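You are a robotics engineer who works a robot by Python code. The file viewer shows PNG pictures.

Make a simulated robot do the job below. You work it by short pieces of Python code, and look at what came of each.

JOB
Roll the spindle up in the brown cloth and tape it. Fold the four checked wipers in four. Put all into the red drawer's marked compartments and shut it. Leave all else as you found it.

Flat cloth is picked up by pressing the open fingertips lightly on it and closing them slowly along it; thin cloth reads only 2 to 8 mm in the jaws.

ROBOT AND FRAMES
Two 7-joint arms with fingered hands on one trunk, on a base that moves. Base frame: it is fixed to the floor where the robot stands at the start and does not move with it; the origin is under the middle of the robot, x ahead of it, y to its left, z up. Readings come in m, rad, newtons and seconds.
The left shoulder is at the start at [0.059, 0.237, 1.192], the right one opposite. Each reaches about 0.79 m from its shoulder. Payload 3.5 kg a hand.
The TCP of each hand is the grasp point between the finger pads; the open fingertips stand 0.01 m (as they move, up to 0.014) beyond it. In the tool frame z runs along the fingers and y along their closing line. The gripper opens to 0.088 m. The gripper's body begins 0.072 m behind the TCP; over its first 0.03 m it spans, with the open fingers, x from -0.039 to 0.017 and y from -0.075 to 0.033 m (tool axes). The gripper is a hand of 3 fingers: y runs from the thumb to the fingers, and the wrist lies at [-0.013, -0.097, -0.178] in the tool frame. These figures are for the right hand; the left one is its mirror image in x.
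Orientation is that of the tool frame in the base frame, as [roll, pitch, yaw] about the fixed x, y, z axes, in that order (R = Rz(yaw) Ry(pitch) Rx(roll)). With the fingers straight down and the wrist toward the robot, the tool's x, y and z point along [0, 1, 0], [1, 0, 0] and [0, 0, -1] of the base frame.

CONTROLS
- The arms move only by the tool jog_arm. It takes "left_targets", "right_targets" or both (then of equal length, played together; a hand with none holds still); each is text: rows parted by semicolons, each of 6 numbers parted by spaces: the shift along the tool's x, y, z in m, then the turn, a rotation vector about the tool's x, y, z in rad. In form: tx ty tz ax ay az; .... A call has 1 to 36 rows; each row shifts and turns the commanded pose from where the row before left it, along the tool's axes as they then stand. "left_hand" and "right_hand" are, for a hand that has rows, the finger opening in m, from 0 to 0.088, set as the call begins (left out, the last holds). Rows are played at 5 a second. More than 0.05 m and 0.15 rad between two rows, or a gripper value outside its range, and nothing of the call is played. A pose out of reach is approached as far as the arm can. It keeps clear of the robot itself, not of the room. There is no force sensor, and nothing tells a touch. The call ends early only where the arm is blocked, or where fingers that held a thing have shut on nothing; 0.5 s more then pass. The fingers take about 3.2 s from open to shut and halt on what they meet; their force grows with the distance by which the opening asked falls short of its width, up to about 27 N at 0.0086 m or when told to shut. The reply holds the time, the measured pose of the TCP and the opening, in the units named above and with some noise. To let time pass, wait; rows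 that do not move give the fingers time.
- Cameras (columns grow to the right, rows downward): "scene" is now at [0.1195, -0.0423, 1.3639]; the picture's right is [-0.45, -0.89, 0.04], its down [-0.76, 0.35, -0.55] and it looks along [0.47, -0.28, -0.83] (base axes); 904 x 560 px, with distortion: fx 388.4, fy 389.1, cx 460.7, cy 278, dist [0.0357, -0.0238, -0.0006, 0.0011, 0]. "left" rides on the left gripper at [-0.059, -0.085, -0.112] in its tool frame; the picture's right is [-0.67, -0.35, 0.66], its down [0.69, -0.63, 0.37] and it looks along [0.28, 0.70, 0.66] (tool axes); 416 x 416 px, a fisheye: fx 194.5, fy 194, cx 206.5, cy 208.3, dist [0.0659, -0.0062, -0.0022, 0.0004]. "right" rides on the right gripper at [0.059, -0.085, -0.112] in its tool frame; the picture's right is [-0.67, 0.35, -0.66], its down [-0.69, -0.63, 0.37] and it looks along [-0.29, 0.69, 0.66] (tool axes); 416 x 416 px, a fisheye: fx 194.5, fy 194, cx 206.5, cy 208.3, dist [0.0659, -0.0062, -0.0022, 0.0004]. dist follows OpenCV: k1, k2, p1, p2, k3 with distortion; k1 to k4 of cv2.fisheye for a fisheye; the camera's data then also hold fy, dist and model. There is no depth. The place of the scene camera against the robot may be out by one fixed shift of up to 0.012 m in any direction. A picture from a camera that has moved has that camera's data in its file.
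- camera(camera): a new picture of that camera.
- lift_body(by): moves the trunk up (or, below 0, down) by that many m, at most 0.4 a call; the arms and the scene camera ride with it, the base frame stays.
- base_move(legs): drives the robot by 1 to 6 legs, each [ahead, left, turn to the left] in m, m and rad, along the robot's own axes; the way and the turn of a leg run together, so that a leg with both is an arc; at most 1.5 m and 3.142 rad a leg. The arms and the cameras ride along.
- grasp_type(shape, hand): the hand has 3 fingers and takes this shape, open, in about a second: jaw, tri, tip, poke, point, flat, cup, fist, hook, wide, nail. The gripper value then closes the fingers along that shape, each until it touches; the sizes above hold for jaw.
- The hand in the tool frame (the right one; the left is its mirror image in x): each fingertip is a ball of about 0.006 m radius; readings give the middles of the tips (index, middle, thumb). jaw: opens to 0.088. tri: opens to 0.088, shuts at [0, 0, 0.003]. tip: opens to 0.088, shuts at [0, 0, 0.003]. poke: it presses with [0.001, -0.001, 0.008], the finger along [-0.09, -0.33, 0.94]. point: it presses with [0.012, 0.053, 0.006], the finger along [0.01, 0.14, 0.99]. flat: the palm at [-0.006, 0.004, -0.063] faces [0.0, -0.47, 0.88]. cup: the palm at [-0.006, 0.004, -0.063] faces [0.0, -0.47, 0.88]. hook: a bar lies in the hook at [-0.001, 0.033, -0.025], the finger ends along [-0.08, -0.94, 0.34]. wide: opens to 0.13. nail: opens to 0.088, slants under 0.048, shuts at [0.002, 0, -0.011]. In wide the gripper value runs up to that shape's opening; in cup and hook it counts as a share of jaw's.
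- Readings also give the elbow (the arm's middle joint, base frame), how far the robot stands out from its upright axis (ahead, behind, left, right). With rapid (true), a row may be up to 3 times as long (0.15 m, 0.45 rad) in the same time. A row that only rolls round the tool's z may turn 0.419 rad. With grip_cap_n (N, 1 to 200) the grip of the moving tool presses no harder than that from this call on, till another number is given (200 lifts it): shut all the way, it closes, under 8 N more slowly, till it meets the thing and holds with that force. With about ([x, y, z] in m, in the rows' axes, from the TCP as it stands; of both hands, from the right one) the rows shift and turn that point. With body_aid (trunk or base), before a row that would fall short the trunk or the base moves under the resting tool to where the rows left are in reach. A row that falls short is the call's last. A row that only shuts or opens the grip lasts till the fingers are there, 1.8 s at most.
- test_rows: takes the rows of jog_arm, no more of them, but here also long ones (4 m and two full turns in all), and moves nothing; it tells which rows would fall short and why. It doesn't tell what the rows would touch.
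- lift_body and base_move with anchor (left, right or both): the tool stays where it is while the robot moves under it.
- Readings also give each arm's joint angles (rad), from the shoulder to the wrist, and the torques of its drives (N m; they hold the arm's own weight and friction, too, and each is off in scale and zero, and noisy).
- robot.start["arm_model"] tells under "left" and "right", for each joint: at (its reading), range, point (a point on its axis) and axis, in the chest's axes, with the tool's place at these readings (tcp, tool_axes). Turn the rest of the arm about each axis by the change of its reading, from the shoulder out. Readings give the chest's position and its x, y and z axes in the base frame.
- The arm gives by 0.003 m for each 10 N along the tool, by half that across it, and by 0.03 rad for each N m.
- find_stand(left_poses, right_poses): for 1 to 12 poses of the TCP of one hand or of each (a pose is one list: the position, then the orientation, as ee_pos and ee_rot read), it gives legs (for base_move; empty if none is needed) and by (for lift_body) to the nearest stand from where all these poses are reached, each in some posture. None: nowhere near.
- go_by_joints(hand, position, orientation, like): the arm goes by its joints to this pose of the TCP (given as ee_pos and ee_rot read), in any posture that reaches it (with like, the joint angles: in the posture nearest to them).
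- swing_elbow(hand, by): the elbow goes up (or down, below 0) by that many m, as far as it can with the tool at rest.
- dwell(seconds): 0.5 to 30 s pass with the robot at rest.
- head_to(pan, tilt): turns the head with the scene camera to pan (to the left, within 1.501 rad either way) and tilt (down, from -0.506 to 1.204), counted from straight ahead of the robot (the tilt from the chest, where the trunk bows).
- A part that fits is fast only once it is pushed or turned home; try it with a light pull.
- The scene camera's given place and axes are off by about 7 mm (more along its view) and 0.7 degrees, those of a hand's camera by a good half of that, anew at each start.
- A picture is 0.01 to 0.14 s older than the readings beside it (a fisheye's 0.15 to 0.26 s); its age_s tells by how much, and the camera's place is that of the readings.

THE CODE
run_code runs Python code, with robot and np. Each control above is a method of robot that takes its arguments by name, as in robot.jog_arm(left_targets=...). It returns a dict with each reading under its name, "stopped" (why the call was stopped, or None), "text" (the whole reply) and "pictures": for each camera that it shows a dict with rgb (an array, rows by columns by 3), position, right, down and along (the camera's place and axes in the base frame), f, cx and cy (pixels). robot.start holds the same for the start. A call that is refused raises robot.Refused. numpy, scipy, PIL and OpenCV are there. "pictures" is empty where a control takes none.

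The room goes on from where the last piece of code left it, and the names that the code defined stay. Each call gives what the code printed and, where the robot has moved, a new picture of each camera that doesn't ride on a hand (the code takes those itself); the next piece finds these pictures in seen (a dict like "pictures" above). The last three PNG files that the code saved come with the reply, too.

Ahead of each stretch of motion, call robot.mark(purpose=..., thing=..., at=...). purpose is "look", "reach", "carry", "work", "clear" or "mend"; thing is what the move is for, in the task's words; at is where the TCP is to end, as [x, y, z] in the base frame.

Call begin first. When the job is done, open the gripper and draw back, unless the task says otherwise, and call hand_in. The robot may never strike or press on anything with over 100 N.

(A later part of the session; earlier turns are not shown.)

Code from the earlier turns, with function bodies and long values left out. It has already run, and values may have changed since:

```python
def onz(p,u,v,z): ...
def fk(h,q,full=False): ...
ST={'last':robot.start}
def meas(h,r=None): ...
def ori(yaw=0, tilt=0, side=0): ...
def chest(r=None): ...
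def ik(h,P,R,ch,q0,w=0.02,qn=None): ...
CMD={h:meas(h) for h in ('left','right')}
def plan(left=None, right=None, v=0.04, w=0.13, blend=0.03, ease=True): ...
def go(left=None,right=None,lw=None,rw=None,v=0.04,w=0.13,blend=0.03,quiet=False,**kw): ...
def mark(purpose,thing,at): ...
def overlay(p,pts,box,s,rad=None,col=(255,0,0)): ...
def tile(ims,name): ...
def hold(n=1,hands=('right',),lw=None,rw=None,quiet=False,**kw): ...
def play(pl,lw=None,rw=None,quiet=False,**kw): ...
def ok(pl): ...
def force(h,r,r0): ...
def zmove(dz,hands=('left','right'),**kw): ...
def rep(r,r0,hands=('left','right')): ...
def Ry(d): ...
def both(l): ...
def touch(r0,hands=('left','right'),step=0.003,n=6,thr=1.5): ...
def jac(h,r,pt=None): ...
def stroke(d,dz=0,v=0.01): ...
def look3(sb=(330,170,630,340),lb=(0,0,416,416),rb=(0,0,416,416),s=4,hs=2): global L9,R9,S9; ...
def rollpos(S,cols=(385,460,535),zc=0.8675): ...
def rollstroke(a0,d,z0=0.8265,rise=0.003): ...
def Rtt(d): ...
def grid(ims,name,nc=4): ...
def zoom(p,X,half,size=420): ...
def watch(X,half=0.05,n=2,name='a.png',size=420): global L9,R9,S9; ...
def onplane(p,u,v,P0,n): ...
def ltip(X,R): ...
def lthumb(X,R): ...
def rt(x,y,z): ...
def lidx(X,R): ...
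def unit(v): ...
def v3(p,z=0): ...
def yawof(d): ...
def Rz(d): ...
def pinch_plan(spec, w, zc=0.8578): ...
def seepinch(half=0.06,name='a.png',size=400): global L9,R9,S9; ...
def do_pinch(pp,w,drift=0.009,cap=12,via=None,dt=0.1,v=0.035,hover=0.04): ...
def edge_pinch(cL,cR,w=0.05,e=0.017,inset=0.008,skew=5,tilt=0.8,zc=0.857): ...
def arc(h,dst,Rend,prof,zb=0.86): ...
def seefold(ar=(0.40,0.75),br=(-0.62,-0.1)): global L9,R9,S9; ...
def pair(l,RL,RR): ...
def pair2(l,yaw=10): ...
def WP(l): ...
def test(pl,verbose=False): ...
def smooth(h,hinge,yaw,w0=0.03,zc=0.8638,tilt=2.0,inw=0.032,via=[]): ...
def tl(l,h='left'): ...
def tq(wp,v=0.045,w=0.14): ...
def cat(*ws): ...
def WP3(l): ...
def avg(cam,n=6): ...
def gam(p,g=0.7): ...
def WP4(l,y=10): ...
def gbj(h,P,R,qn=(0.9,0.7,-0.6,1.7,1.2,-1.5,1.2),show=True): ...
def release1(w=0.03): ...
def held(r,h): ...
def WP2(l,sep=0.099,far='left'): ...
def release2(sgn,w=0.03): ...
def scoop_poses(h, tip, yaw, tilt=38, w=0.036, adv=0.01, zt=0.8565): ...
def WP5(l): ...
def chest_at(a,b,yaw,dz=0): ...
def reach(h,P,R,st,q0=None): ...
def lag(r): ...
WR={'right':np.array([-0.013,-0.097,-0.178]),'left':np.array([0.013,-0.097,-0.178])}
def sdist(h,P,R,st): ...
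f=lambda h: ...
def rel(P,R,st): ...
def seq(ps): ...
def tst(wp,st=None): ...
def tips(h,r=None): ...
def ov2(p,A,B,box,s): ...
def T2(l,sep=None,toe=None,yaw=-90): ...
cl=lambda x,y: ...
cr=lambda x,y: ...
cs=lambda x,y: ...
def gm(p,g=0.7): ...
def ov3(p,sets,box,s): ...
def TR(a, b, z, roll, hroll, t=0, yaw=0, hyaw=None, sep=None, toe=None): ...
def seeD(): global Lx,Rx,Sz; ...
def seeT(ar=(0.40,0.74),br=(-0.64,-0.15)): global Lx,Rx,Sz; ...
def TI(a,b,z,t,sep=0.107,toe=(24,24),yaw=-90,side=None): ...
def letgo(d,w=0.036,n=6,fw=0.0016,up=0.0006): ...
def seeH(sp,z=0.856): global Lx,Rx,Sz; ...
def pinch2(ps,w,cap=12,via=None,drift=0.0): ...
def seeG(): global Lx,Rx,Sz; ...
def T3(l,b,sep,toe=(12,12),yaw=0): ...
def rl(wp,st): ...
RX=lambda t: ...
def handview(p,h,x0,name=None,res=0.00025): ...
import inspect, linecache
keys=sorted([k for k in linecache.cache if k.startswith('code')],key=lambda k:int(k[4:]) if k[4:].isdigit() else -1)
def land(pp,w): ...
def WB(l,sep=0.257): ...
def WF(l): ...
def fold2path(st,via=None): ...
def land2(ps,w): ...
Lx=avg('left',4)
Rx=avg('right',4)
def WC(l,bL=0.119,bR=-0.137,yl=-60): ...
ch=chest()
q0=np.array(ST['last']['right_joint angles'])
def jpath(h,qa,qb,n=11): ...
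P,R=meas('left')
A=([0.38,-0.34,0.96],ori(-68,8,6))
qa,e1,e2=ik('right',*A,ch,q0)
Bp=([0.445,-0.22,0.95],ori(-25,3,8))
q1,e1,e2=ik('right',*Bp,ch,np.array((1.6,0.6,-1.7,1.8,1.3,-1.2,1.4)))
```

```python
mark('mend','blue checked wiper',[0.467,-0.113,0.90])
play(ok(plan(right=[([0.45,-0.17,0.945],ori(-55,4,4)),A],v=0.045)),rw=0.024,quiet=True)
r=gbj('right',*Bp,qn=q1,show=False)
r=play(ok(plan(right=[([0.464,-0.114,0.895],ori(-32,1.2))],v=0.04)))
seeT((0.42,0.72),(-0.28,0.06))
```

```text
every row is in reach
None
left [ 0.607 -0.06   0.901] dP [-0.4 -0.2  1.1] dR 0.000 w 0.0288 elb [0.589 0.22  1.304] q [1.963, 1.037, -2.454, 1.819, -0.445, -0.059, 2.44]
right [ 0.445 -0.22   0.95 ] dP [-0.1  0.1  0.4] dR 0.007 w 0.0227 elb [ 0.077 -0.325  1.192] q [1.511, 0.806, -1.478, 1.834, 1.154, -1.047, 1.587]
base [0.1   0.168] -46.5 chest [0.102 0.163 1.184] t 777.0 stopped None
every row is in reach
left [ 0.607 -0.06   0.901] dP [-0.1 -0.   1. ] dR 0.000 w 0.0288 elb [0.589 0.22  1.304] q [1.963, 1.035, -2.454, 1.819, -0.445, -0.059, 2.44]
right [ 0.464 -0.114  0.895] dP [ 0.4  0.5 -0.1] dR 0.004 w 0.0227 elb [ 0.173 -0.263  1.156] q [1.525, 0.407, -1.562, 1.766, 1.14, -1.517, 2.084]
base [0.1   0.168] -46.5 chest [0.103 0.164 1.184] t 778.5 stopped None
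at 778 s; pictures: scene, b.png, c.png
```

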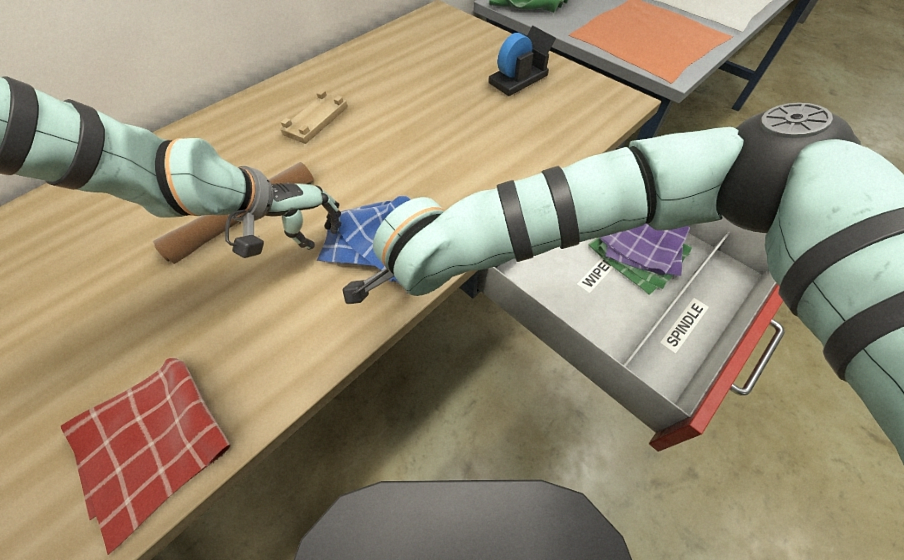

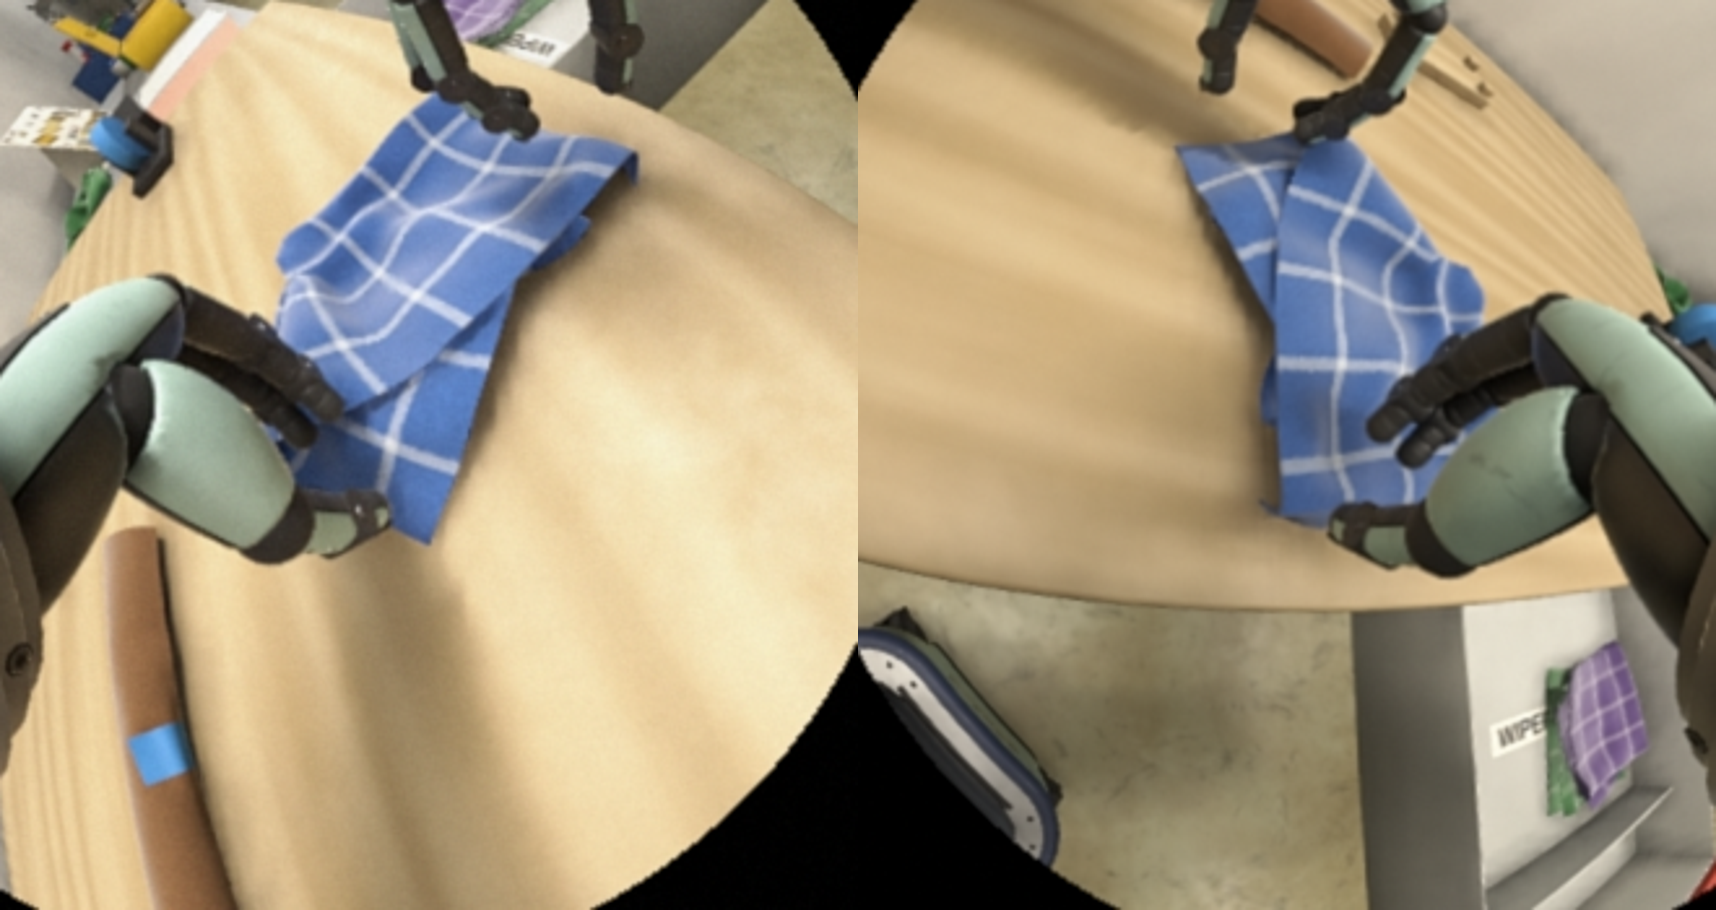

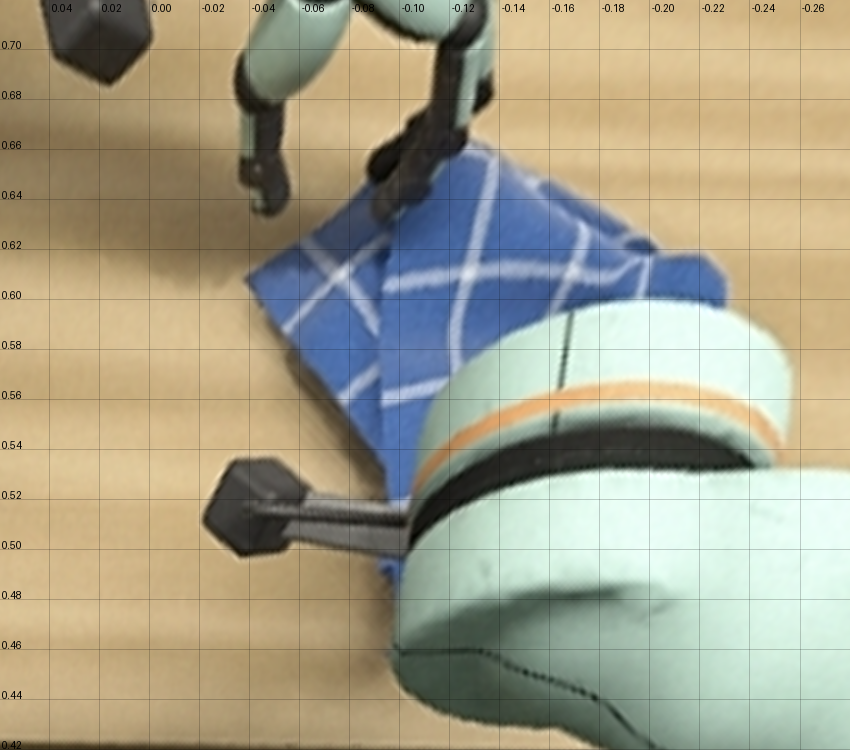

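```python
print(onz(Lx,86+430/2.6,66+545/2.6,0.852),onz(Rx,(1281-858)/2.6,66+517/2.6,0.865),onz(Rx,(1260-858)/2.6,66+503/2.6,0.851),onz(Rx,(1262-858)/2.6,66+422/2.6,0.853))
pp={'left':(np.array([0.6075,-0.0575,0.8578]),ori(-92,1.2),-92,1.2),'right':(np.array([0.4625,-0.113,0.8592]),ori(-32,1.2),-32,1.2)}
mark('mend','blue checked wiper',[0.535,-0.085,0.858])
r=do_pinch(pp,0.024,drift=0.0,hover=0)
r=go(left=[([0.612,-0.05,0.905],ori(-92,1))],right=[([0.455,-0.122,0.91],ori(-30,1))],v=0.016)
print([round(held(r,h),4) for h in ('left','right')])
Lx=avg('left',2); Rx=avg('right',2)
tile([overlay(gm(Lx,.85),[],(130,80,400,380),3.1),overlay(gm(Rx,.85),[],(16,80,286,380),3.1)],'b.png')
```

```text
[ 0.612 -0.036  0.852] [ 0.453 -0.095  0.865] [ 0.46  -0.095  0.851] [ 0.49  -0.093  0.853]
every row is in reach
left cmd 0.8578 meas 0.8604 F [ 0.6 -0.6  7.1] dt [-2.74 -1.73 -2.4   0.82 -0.09  0.54 -0.06] [0.003 0.003 0.003]
right cmd 0.8592 meas 0.8609 F [0.7 0.1 4.7] dt [-1.37 -0.58 -1.83 -0.23  0.55  0.1  -0.05] [0.004 0.003 0.003]
left [ 0.607 -0.058  0.861] dP [-0.3 -0.3  2.9] dR 0.007 w 0.0 elb [0.602 0.225 1.26 ] q [1.772, 1.044, -2.314, 1.735, -0.525, -0.028, 2.347]
right [ 0.463 -0.113  0.861] dP [ 0.4 -0.   1.4] dR 0.005 w 0.0 elb [ 0.174 -0.257  1.134] q [1.47, 0.374, -1.611, 1.712, 1.04, -1.463, 2.089]
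base [0.1   0.168] -46.5 chest [0.101 0.165 1.184] t 783.6 stopped None
left cmd 0.8578 meas 0.8607 F [-1.8 -0.6  7.6] dt [-2.53 -0.82 -2.95 -0.07 -0.13  0.21 -0.13] [0.004 0.004 0.004]
right cmd 0.8592 meas 0.8606 F [1.5 0.8 1.3] dt [-0.97 -0.24 -1.17  0.17  0.2  -0.21  0.02] [0.003 0.004 0.003]
left [[-0.0053, 0.0029, 0.0041], [0.0099, 0.0012, 0.0035], [-0.0004, -0.0095, 0.0036]]
right [[0.0057, -0.0004, 0.0027], [-0.0088, -0.0012, 0.0035], [-0.0019, -0.0026, 0.0034]]
left [ 0.612 -0.05   0.904] dP [-0.  -0.1 -0.7] dR 0.003 w 0.0 elb [0.595 0.24  1.298] q [1.927, 1.105, -2.395, 1.806, -0.503, 0.044, 2.334]
right [ 0.456 -0.122  0.91 ] dP [ 1.3 -0.4 -0.2] dR 0.004 w 0.0 elb [ 0.162 -0.274  1.167] q [1.545, 0.469, -1.548, 1.824, 1.157, -1.492, 2.033]
base [0.1   0.168] -46.5 chest [0.103 0.163 1.184] t 785.1 stopped None
[np.float64(0.0114), np.float64(0.0049)]
at 786 s; pictures: scene, b.png
```

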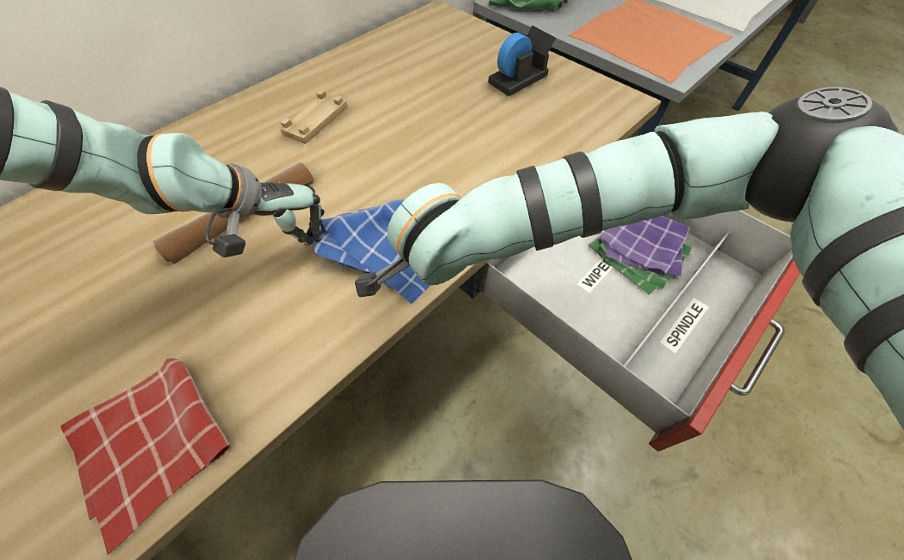

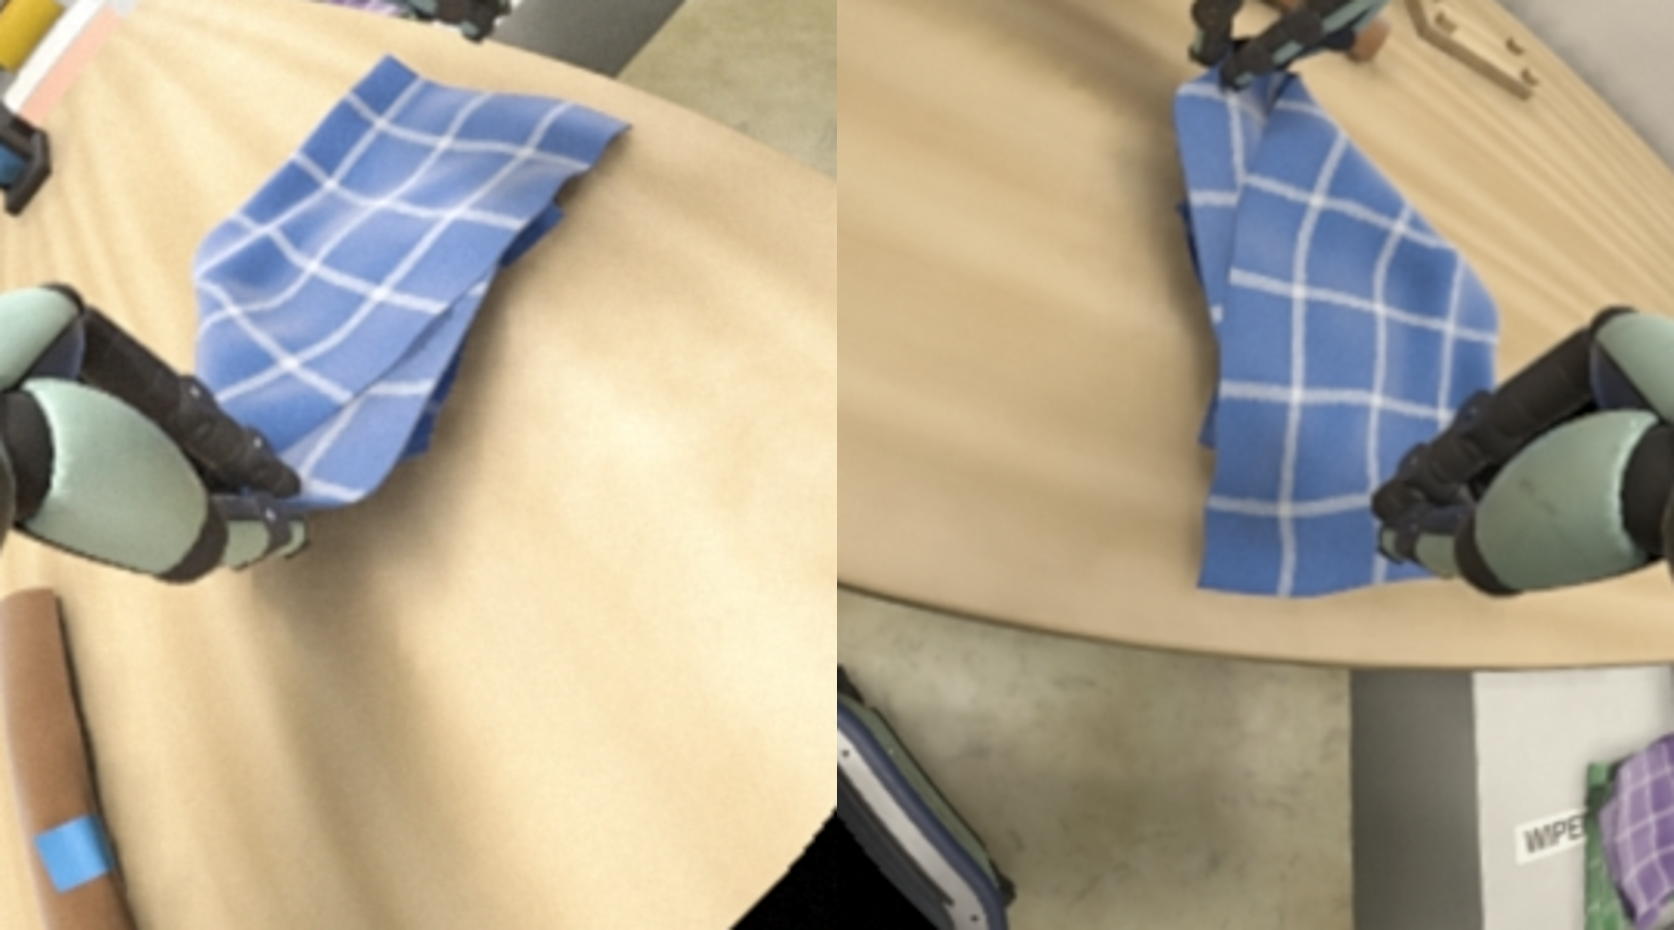

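```python
f=lambda u,v,z=0.852: onz(Rx,16+(u-837)/3.1,80+v/3.1,z).round(4)
print('B1',f(1198,588),'edge',f(1283,596),f(1378,581),'E1',f(1209,505),f(1222,390),'B2',f(1200,443),'cross',f(1287,512))
Pt=np.array([0.4585,-0.1105,0.8578]); pp={'right':(Pt,ori(-32,1.2),-32,1.2)}
tp=land(pp,0.026); print(np.round(tp,4))
tile([ov2(Rx,[],tp,(100,170,240,310),6)],'b.png')
```

```text
B1 [ 0.442 -0.087  0.852] edge [ 0.443 -0.116  0.852] [ 0.452 -0.154  0.852] E1 [ 0.468 -0.089  0.852] [ 0.509 -0.088  0.852] B2 [ 0.488 -0.083  0.852] cross [ 0.471 -0.117  0.852]
[[ 0.477 -0.116  0.856]
 [ 0.47  -0.128  0.856]
 [ 0.442 -0.101  0.855]]
at 786 s; pictures: b.png
```

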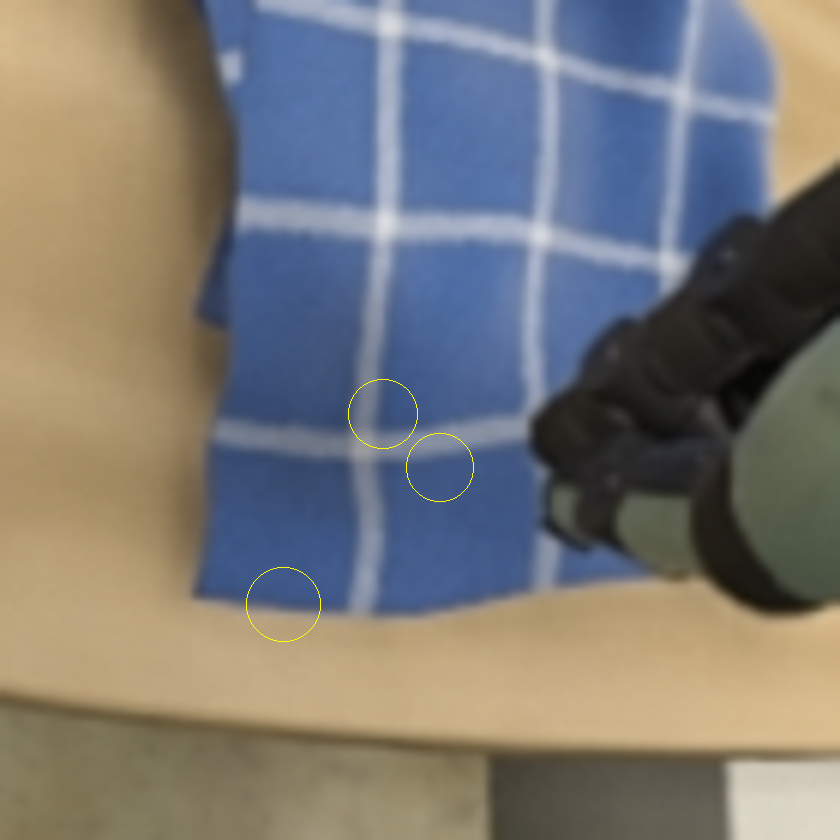

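```python
pp={'right':(np.array([0.4615,-0.1045,0.8578]),ori(-32,1.2),-32,1.2)}
mark('mend','blue checked wiper',[0.4615,-0.1045,0.858])
hold(2,rw=0.026,quiet=True)
r=do_pinch(pp,0.026,drift=0.0,hover=0.025,v=0.012)
r=go(right=[([0.458,-0.112,0.905],ori(-30,1))],v=0.016)
print([round(held(r,h),4) for h in ('left','right')])
Lx=avg('left',2); Rx=avg('right',2)
tile([overlay(gm(Lx,.85),[],(130,60,400,360),3.1),overlay(gm(Rx,.85),[],(16,80,286,380),3.1)],'b.png')
```

```text
every row is in reach
right cmd 0.8578 meas 0.8606 F [ 0.7 -1.2  6.5] dt [-2.33 -0.82 -2.03 -0.03  0.89  0.46 -0.1 ] [0.002 0.003 0.002]
left [ 0.612 -0.05   0.904] dP [-0.3  0.2 -0.7] dR 0.003 w 0.0 elb [0.595 0.24  1.298] q [1.922, 1.103, -2.393, 1.803, -0.503, 0.045, 2.332]
right [ 0.462 -0.104  0.86 ] dP [0.2 0.5 2.5] dR 0.007 w 0.0 elb [ 0.176 -0.254  1.132] q [1.464, 0.36, -1.609, 1.726, 1.038, -1.489, 2.117]
base [0.1   0.168] -46.5 chest [0.102 0.164 1.185] t 793.2 stopped None
right cmd 0.8578 meas 0.8603 F [-0.2 -0.4  6.7] dt [-2.21 -1.34 -1.95 -0.51  0.73  0.29 -0.08] [0.004 0.002 0.001]
right [[0.0052, 0.0063, 0.0037], [-0.0095, -0.0017, 0.002], [-0.0008, 0.0018, 0.0013]]
left [ 0.612 -0.05   0.904] dP [ 0.   0.1 -0.9] dR 0.003 w 0.0 elb [0.595 0.24  1.298] q [1.929, 1.105, -2.396, 1.808, -0.503, 0.044, 2.334]
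right [ 0.458 -0.112  0.905] dP [ 0.  -0.2  0.5] dR 0.005 w 0.0 elb [ 0.169 -0.268  1.167] q [1.557, 0.44, -1.566, 1.817, 1.157, -1.499, 2.075]
base [0.1   0.168] -46.5 chest [0.103 0.164 1.184] t 794.5 stopped None
[np.float64(0.0114), np.float64(0.0015)]
at 794 s; pictures: scene, b.png
```

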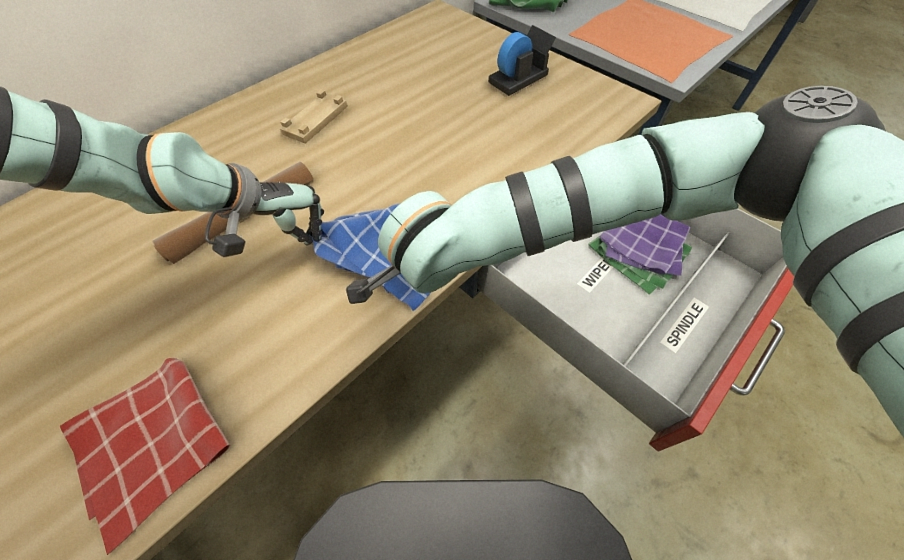

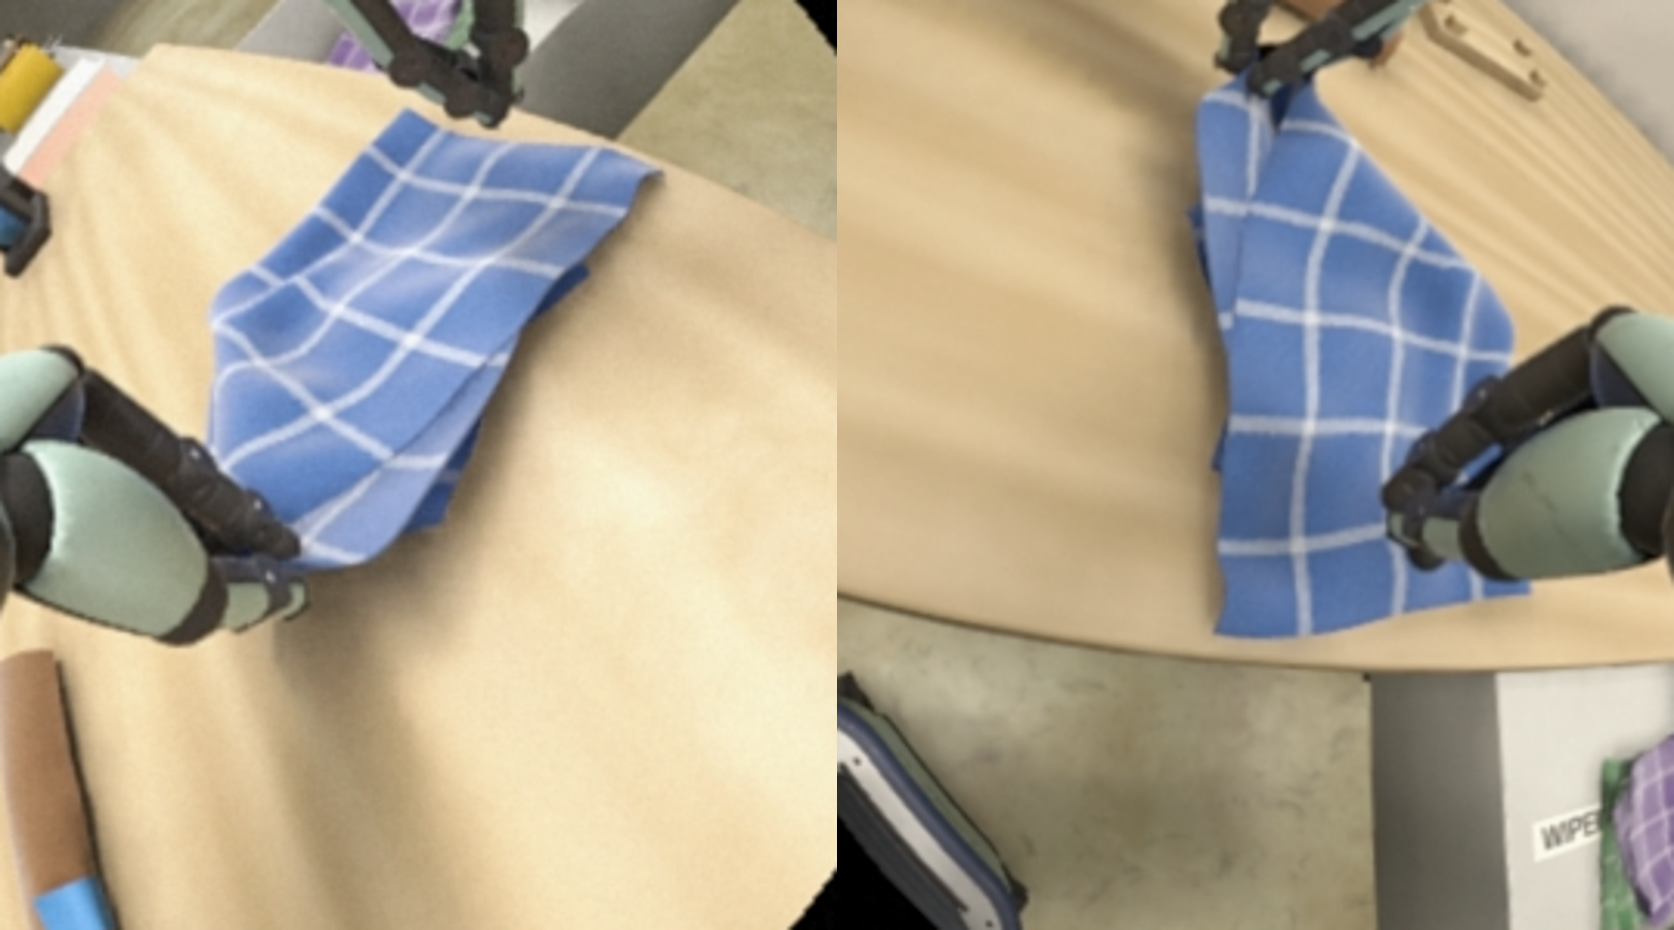

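```python
print('B1',f(1213,634),'edge',f(1305,634),f(1397,616),'E1',f(1218,548),'B2',f(1212,470),'bench edge',f(1213,660,0.85))
pp={'right':(np.array([0.4535,-0.1135,0.8575]),ori(-56,3.2),-56,3.2)}
tp=land(pp,0.032); print(np.round(tp,4))
tile([ov2(Rx,[],tp,(100,170,240,310),6)],'b.png')
print(tq(dict(right=[(pp['right'][0]+[0,0,0.02],pp['right'][1]),pp['right'][:2]])))
```

```text
B1 [ 0.43  -0.081  0.852] edge [ 0.433 -0.112  0.852] [ 0.441 -0.149  0.852] E1 [ 0.456 -0.081  0.852] B2 [ 0.48  -0.077  0.852] bench edge [ 0.423 -0.083  0.85 ]
[[ 0.47  -0.129  0.857]
 [ 0.458 -0.137  0.857]
 [ 0.441 -0.095  0.854]]
(5, 'OK')
at 794 s; pictures: scene, b.png
```

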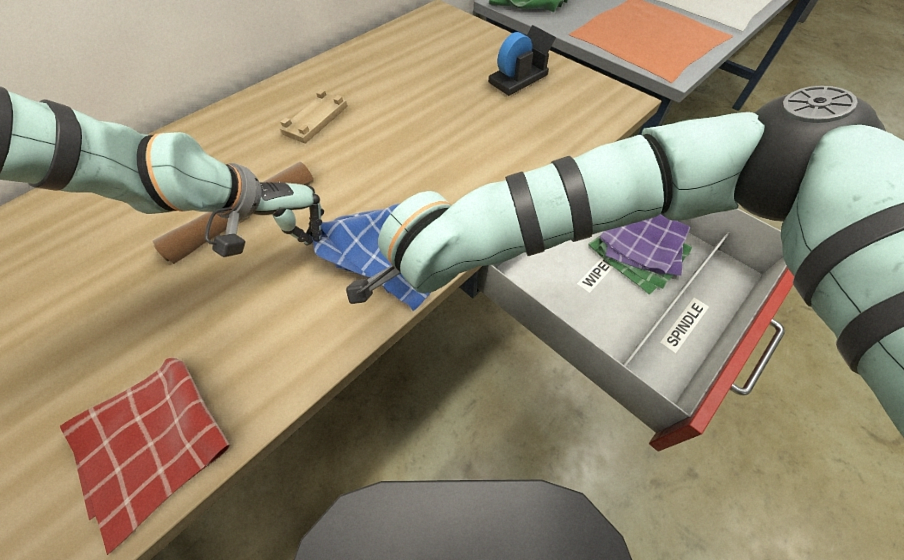

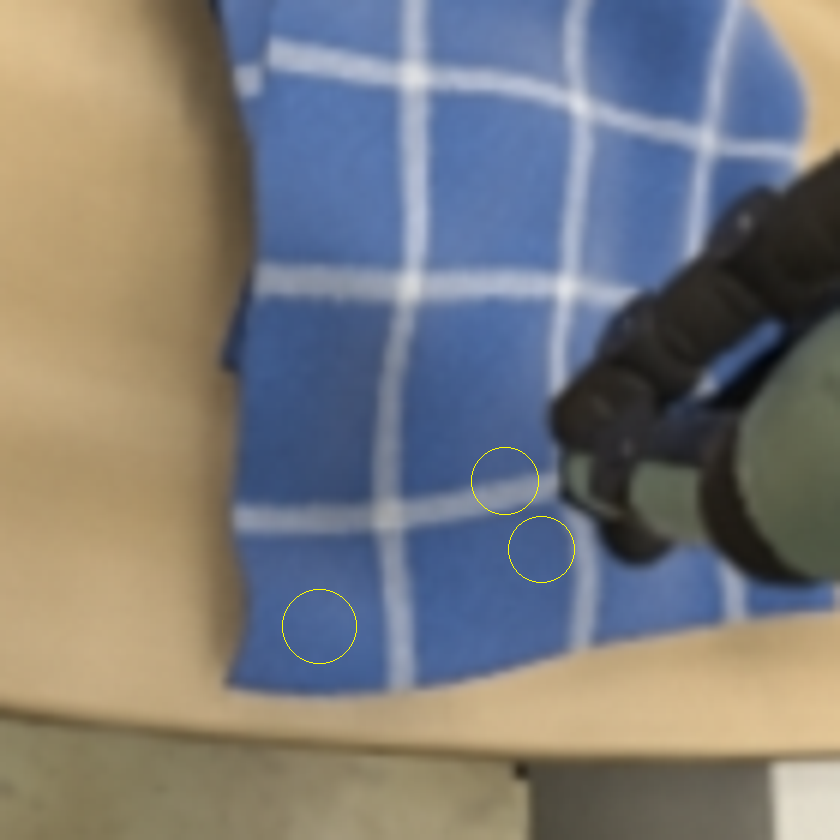

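```python
pp={'right':(np.array([0.4465,-0.1058,0.8573]),ori(-63,2.6),-63,2.6)}
mark('mend','blue checked wiper',[0.4465,-0.1058,0.858])
print(tq(dict(right=[(pp['right'][0]+[0,0,0.02],pp['right'][1]),pp['right'][:2]])))
r=do_pinch(pp,0.029,drift=0.0,hover=0.03,v=0.012)
print(held(r,'right'))
r=go(right=[([0.452,-0.112,0.90],ori(-55,1))],v=0.016)
print([round(held(r,h),4) for h in ('left','right')])
Lx=avg('left',2); Rx=avg('right',2)
tile([overlay(gm(Lx,.85),[],(130,60,400,360),3.1),overlay(gm(Rx,.85),[],(16,80,286,380),3.1)],'b.png')
```

```text
(6, 'OK')
every row is in reach
right cmd 0.8573 meas 0.8605 F [-0.3  0.3  7.5] dt [-2.85 -0.45 -1.98 -0.15  0.61  0.53 -0.07] [0.002 0.003 0.002]
left [ 0.612 -0.05   0.904] dP [-0.2  0.3 -0.7] dR 0.003 w 0.0 elb [0.595 0.24  1.298] q [1.929, 1.103, -2.396, 1.806, -0.503, 0.045, 2.334]
right [ 0.447 -0.106  0.859] dP [0.1 0.1 1.9] dR 0.005 w 0.0 elb [ 0.21  -0.219  1.139] q [1.538, 0.209, -1.656, 1.632, 1.401, -1.937, 2.798]
base [0.1   0.168] -46.5 chest [0.103 0.164 1.184] t 800.0 stopped None
right cmd 0.8573 meas 0.8592 F [ 0.2 -0.9  3.7] dt [-1.44 -1.38 -1.    0.31  0.44  0.4   0.01] [0.002 0.001 0.   ]
right [[0.0075, -0.0032, 0.002], [-0.01, -0.0019, 0.0013], [-0.0002, 0.0007, 0.0004]]
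-0.0032500000000000003
left [ 0.612 -0.05   0.904] dP [ 0.1  0.1 -1. ] dR 0.003 w 0.0 elb [0.594 0.24  1.298] q [1.93, 1.103, -2.396, 1.808, -0.503, 0.044, 2.334]
right [ 0.452 -0.112  0.9  ] dP [0.  0.4 0.4] dR 0.006 w 0.0 elb [ 0.197 -0.24   1.164] q [1.585, 0.311, -1.578, 1.728, 1.403, -1.868, 2.609]
base [0.1   0.168] -46.5 chest [0.103 0.164 1.184] t 801.3 stopped None
[np.float64(0.0114), np.float64(0.0015)]
at 802 s; pictures: scene, b.png
```

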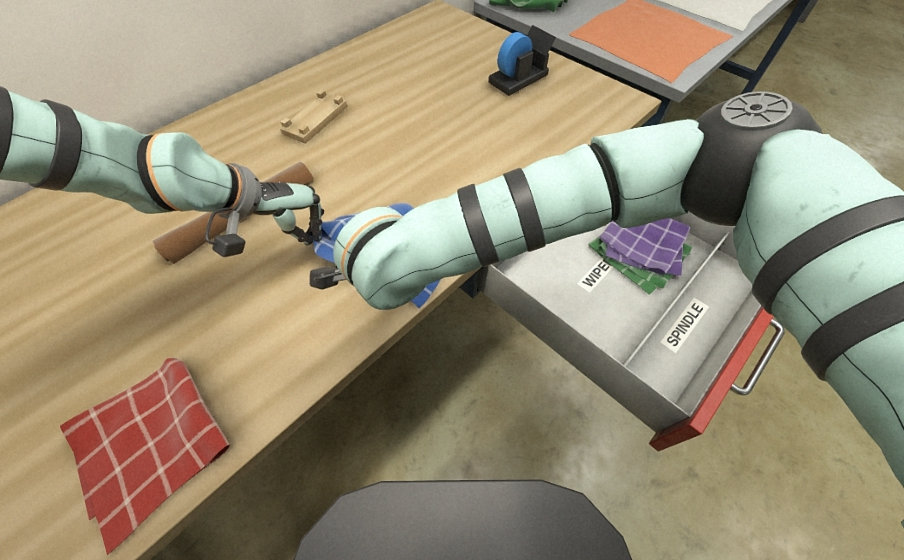

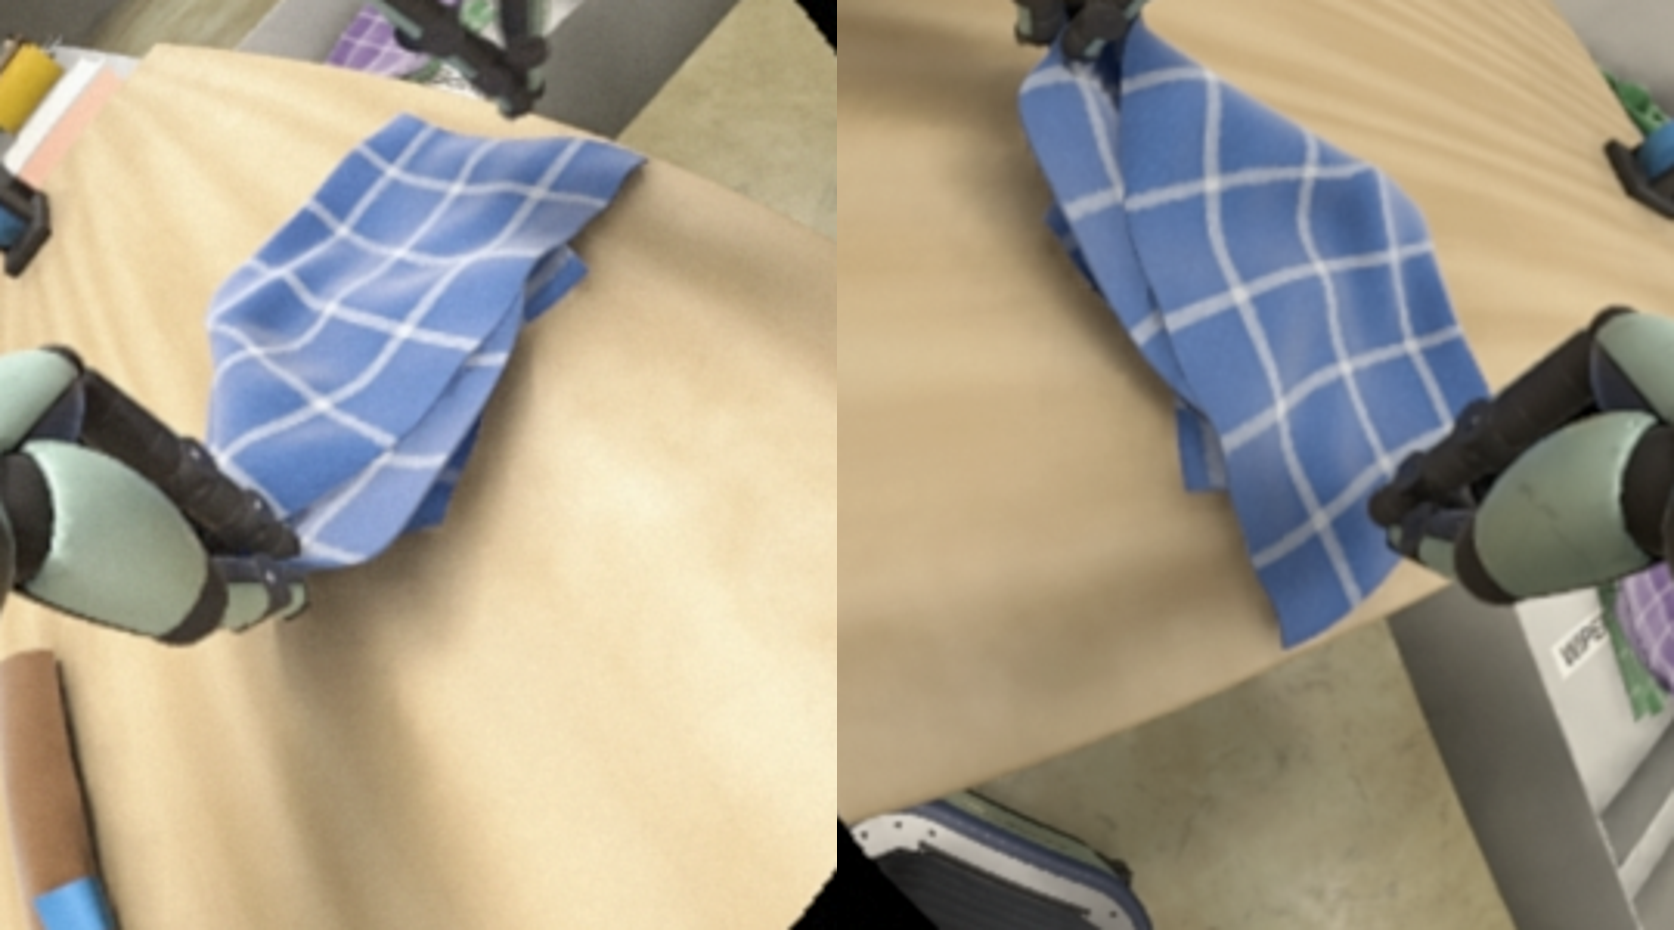

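```python
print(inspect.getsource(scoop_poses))
print('B1',f(1285,647),'edge',f(1357,605),f(1400,560),'E1',f(1257,565),f(1224,445),'B2',f(1186,491),f(1226,489),'bench edge',f(1290,655,0.85),f(1450,583,0.85))
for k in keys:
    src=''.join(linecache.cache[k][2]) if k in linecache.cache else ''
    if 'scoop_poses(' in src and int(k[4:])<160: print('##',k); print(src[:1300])
```

```text
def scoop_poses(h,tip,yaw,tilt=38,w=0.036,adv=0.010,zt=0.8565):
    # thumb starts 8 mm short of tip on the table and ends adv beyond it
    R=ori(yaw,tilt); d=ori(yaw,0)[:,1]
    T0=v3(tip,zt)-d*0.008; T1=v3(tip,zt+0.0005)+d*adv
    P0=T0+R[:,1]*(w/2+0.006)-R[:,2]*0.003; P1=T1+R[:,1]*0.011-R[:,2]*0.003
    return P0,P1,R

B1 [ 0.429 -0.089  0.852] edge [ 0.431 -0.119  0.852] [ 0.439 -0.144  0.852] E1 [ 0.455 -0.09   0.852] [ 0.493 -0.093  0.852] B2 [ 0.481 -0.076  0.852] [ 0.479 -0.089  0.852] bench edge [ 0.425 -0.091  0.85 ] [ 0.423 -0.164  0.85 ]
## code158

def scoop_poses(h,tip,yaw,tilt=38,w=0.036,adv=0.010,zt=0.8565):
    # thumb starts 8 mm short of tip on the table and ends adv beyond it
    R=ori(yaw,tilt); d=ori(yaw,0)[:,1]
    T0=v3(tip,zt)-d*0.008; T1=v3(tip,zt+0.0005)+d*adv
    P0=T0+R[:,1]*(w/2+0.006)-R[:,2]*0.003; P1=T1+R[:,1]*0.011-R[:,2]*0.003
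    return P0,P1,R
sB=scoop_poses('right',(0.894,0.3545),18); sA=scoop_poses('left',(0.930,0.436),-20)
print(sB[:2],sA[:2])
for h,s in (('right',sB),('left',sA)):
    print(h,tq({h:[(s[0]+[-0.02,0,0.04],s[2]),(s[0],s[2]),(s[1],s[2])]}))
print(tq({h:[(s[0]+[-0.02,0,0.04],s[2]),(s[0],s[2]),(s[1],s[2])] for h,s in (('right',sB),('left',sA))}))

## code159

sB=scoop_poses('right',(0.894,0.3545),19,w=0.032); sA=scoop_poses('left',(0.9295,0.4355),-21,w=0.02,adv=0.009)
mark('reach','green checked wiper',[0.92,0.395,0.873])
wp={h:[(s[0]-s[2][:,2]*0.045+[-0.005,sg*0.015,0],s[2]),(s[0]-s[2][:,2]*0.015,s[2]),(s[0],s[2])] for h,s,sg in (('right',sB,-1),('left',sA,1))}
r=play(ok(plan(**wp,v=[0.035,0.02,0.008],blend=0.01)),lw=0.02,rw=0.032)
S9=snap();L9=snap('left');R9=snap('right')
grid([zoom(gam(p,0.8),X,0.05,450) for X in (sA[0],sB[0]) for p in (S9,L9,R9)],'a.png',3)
at 802 s; pictures: none, as the robot has not moved
```

```python
def Fpose(F,R,w): return (np.array(F)-R@np.array([-0.002,w/2+0.006,0.003]),R)
st=(0.055,0.0,0)
for yaw,t in ((-12,35),(-20,32),(-25,30)):
    R=ori(yaw,t); w=0.044
    g=[Fpose([0.452,-0.107,0.90],R,w),Fpose([0.454,-0.107,0.856],R,w),Fpose([0.428,-0.105,0.856],R,w),Fpose([0.421,-0.105,0.859],R,0.0)]
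    print(yaw,t,'thumb',(g[1][0]+R@[0,-w/2-0.006,0.002]).round(4),'cam',(g[2][0]+R@[0.059,-0.085,-0.112]).round(3),'wrist',(g[2][0]+R@WR['right']).round(3))
    wp=dict(right=g,left=[CMD['left']]*4)
    lift=dict(left=[([0.615,-0.04,0.97],ori(-92,0,-3)),([0.62,-0.03,1.08],ori(-95,0,-5))],right=[([0.43,-0.13,0.95],ori(-25,18,4)),([0.43,-0.19,1.08],ori(-32,2,15))])
    comb=WC([(0.53,1.195,-6,30,10),(0.385,1.17,-24,34,16),(0.395,0.92,-26,35,26),(0.44,0.873,-28,33,28),(0.50,0.870,-28,32,28),(0.70,0.874,3,32,12)])
    print(tq(wp),tq(cat(wp,lift,rl(comb,st))))
    print(ik('right',*g[2],chest(),np.array(ST['last']['right_joint angles']))[0].round(2))
```

```text
-12 35 thumb [ 0.409 -0.095  0.825] cam [ 0.286 -0.012  0.885] wrist [ 0.224 -0.073  0.933]
(10, 'OK') (34, 'OK')
[ 1.6   0.34 -2.27  2.    0.18 -1.72  2.92]
-20 32 thumb [ 0.41  -0.089  0.827] cam [0.302 0.006 0.894] wrist [ 0.234 -0.046  0.943]
(9, 'OK') (33, 'OK')
[ 1.54  0.33 -2.14  2.01  0.38 -1.81  2.86]
-25 30 thumb [ 0.41  -0.085  0.829] cam [0.313 0.016 0.899] wrist [ 0.243 -0.031  0.95 ]
(8, 'OK') (33, 'OK')
[ 1.51  0.32 -2.07  2.01  0.51 -1.88  2.85]
at 802 s; pictures: scene
```

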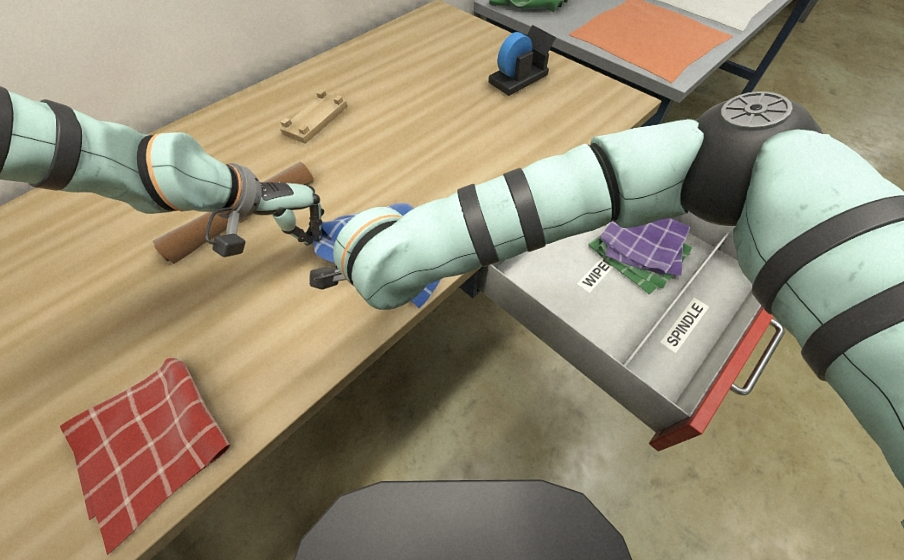

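```python
for yaw,t in ((0,30),(8,30),(-8,30)):
    print(yaw,ik('right',*Fpose([0.428,-0.105,0.856],ori(yaw,t),0.044),chest(),np.array(ST['last']['right_joint angles']))[0].round(2))
RG=ori(2,31); w=0.044
wp=dict(right=[Fpose([0.452,-0.107,0.905],RG,w),Fpose([0.453,-0.106,0.872],RG,w)])
print(tq(wp))
mark('mend','blue checked wiper',[0.42,-0.105,0.852])
r0=play(ok(plan(right=[([0.44,-0.11,0.915],ori(-30,12))]+wp['right'],v=[0.03,0.03,0.012],blend=0.01)),rw=w)
print(np.round(tips('right'),4))
Lx=avg('left',2); Rx=avg('right',3); Sz=avg('scene',2)
tp=[np.r_[t[:2],0.857] for t in tips('right')[:2]]
tile([ov2(gm(Lx,.85),[],tp,(220,40,380,200),5.5),ov2(gm(Rx,.85),[],tp,(90,160,250,320),5.5)],'b.png')
```

```text
0 [ 1.69  0.42 -2.33  2.01 -0.09 -1.36  2.83]
8 [ 1.78  0.38 -2.45  1.97 -0.28 -1.27  2.98]
-8 [ 1.63  0.41 -2.24  2.03  0.11 -1.51  2.79]
(10, 'OK')
every row is in reach
left [ 0.612 -0.05   0.904] dP [-0.3 -0.2 -0.8] dR 0.003 w 0.0 elb [0.595 0.24  1.298] q [1.927, 1.103, -2.395, 1.806, -0.503, 0.044, 2.334]
right [ 0.427 -0.105  0.86 ] dP [-0.5  0.2 -0.2] dR 0.004 w 0.0437 elb [ 0.094 -0.307  1.119] q [1.351, 0.648, -1.861, 1.979, -0.178, -0.984, 2.199]
base [0.1   0.168] -46.5 chest [0.102 0.163 1.184] t 804.6 stopped None
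[[ 0.453 -0.098  0.872]
 [ 0.453 -0.113  0.871]
 [ 0.404 -0.106  0.843]]
at 805 s; pictures: scene, b.png
```

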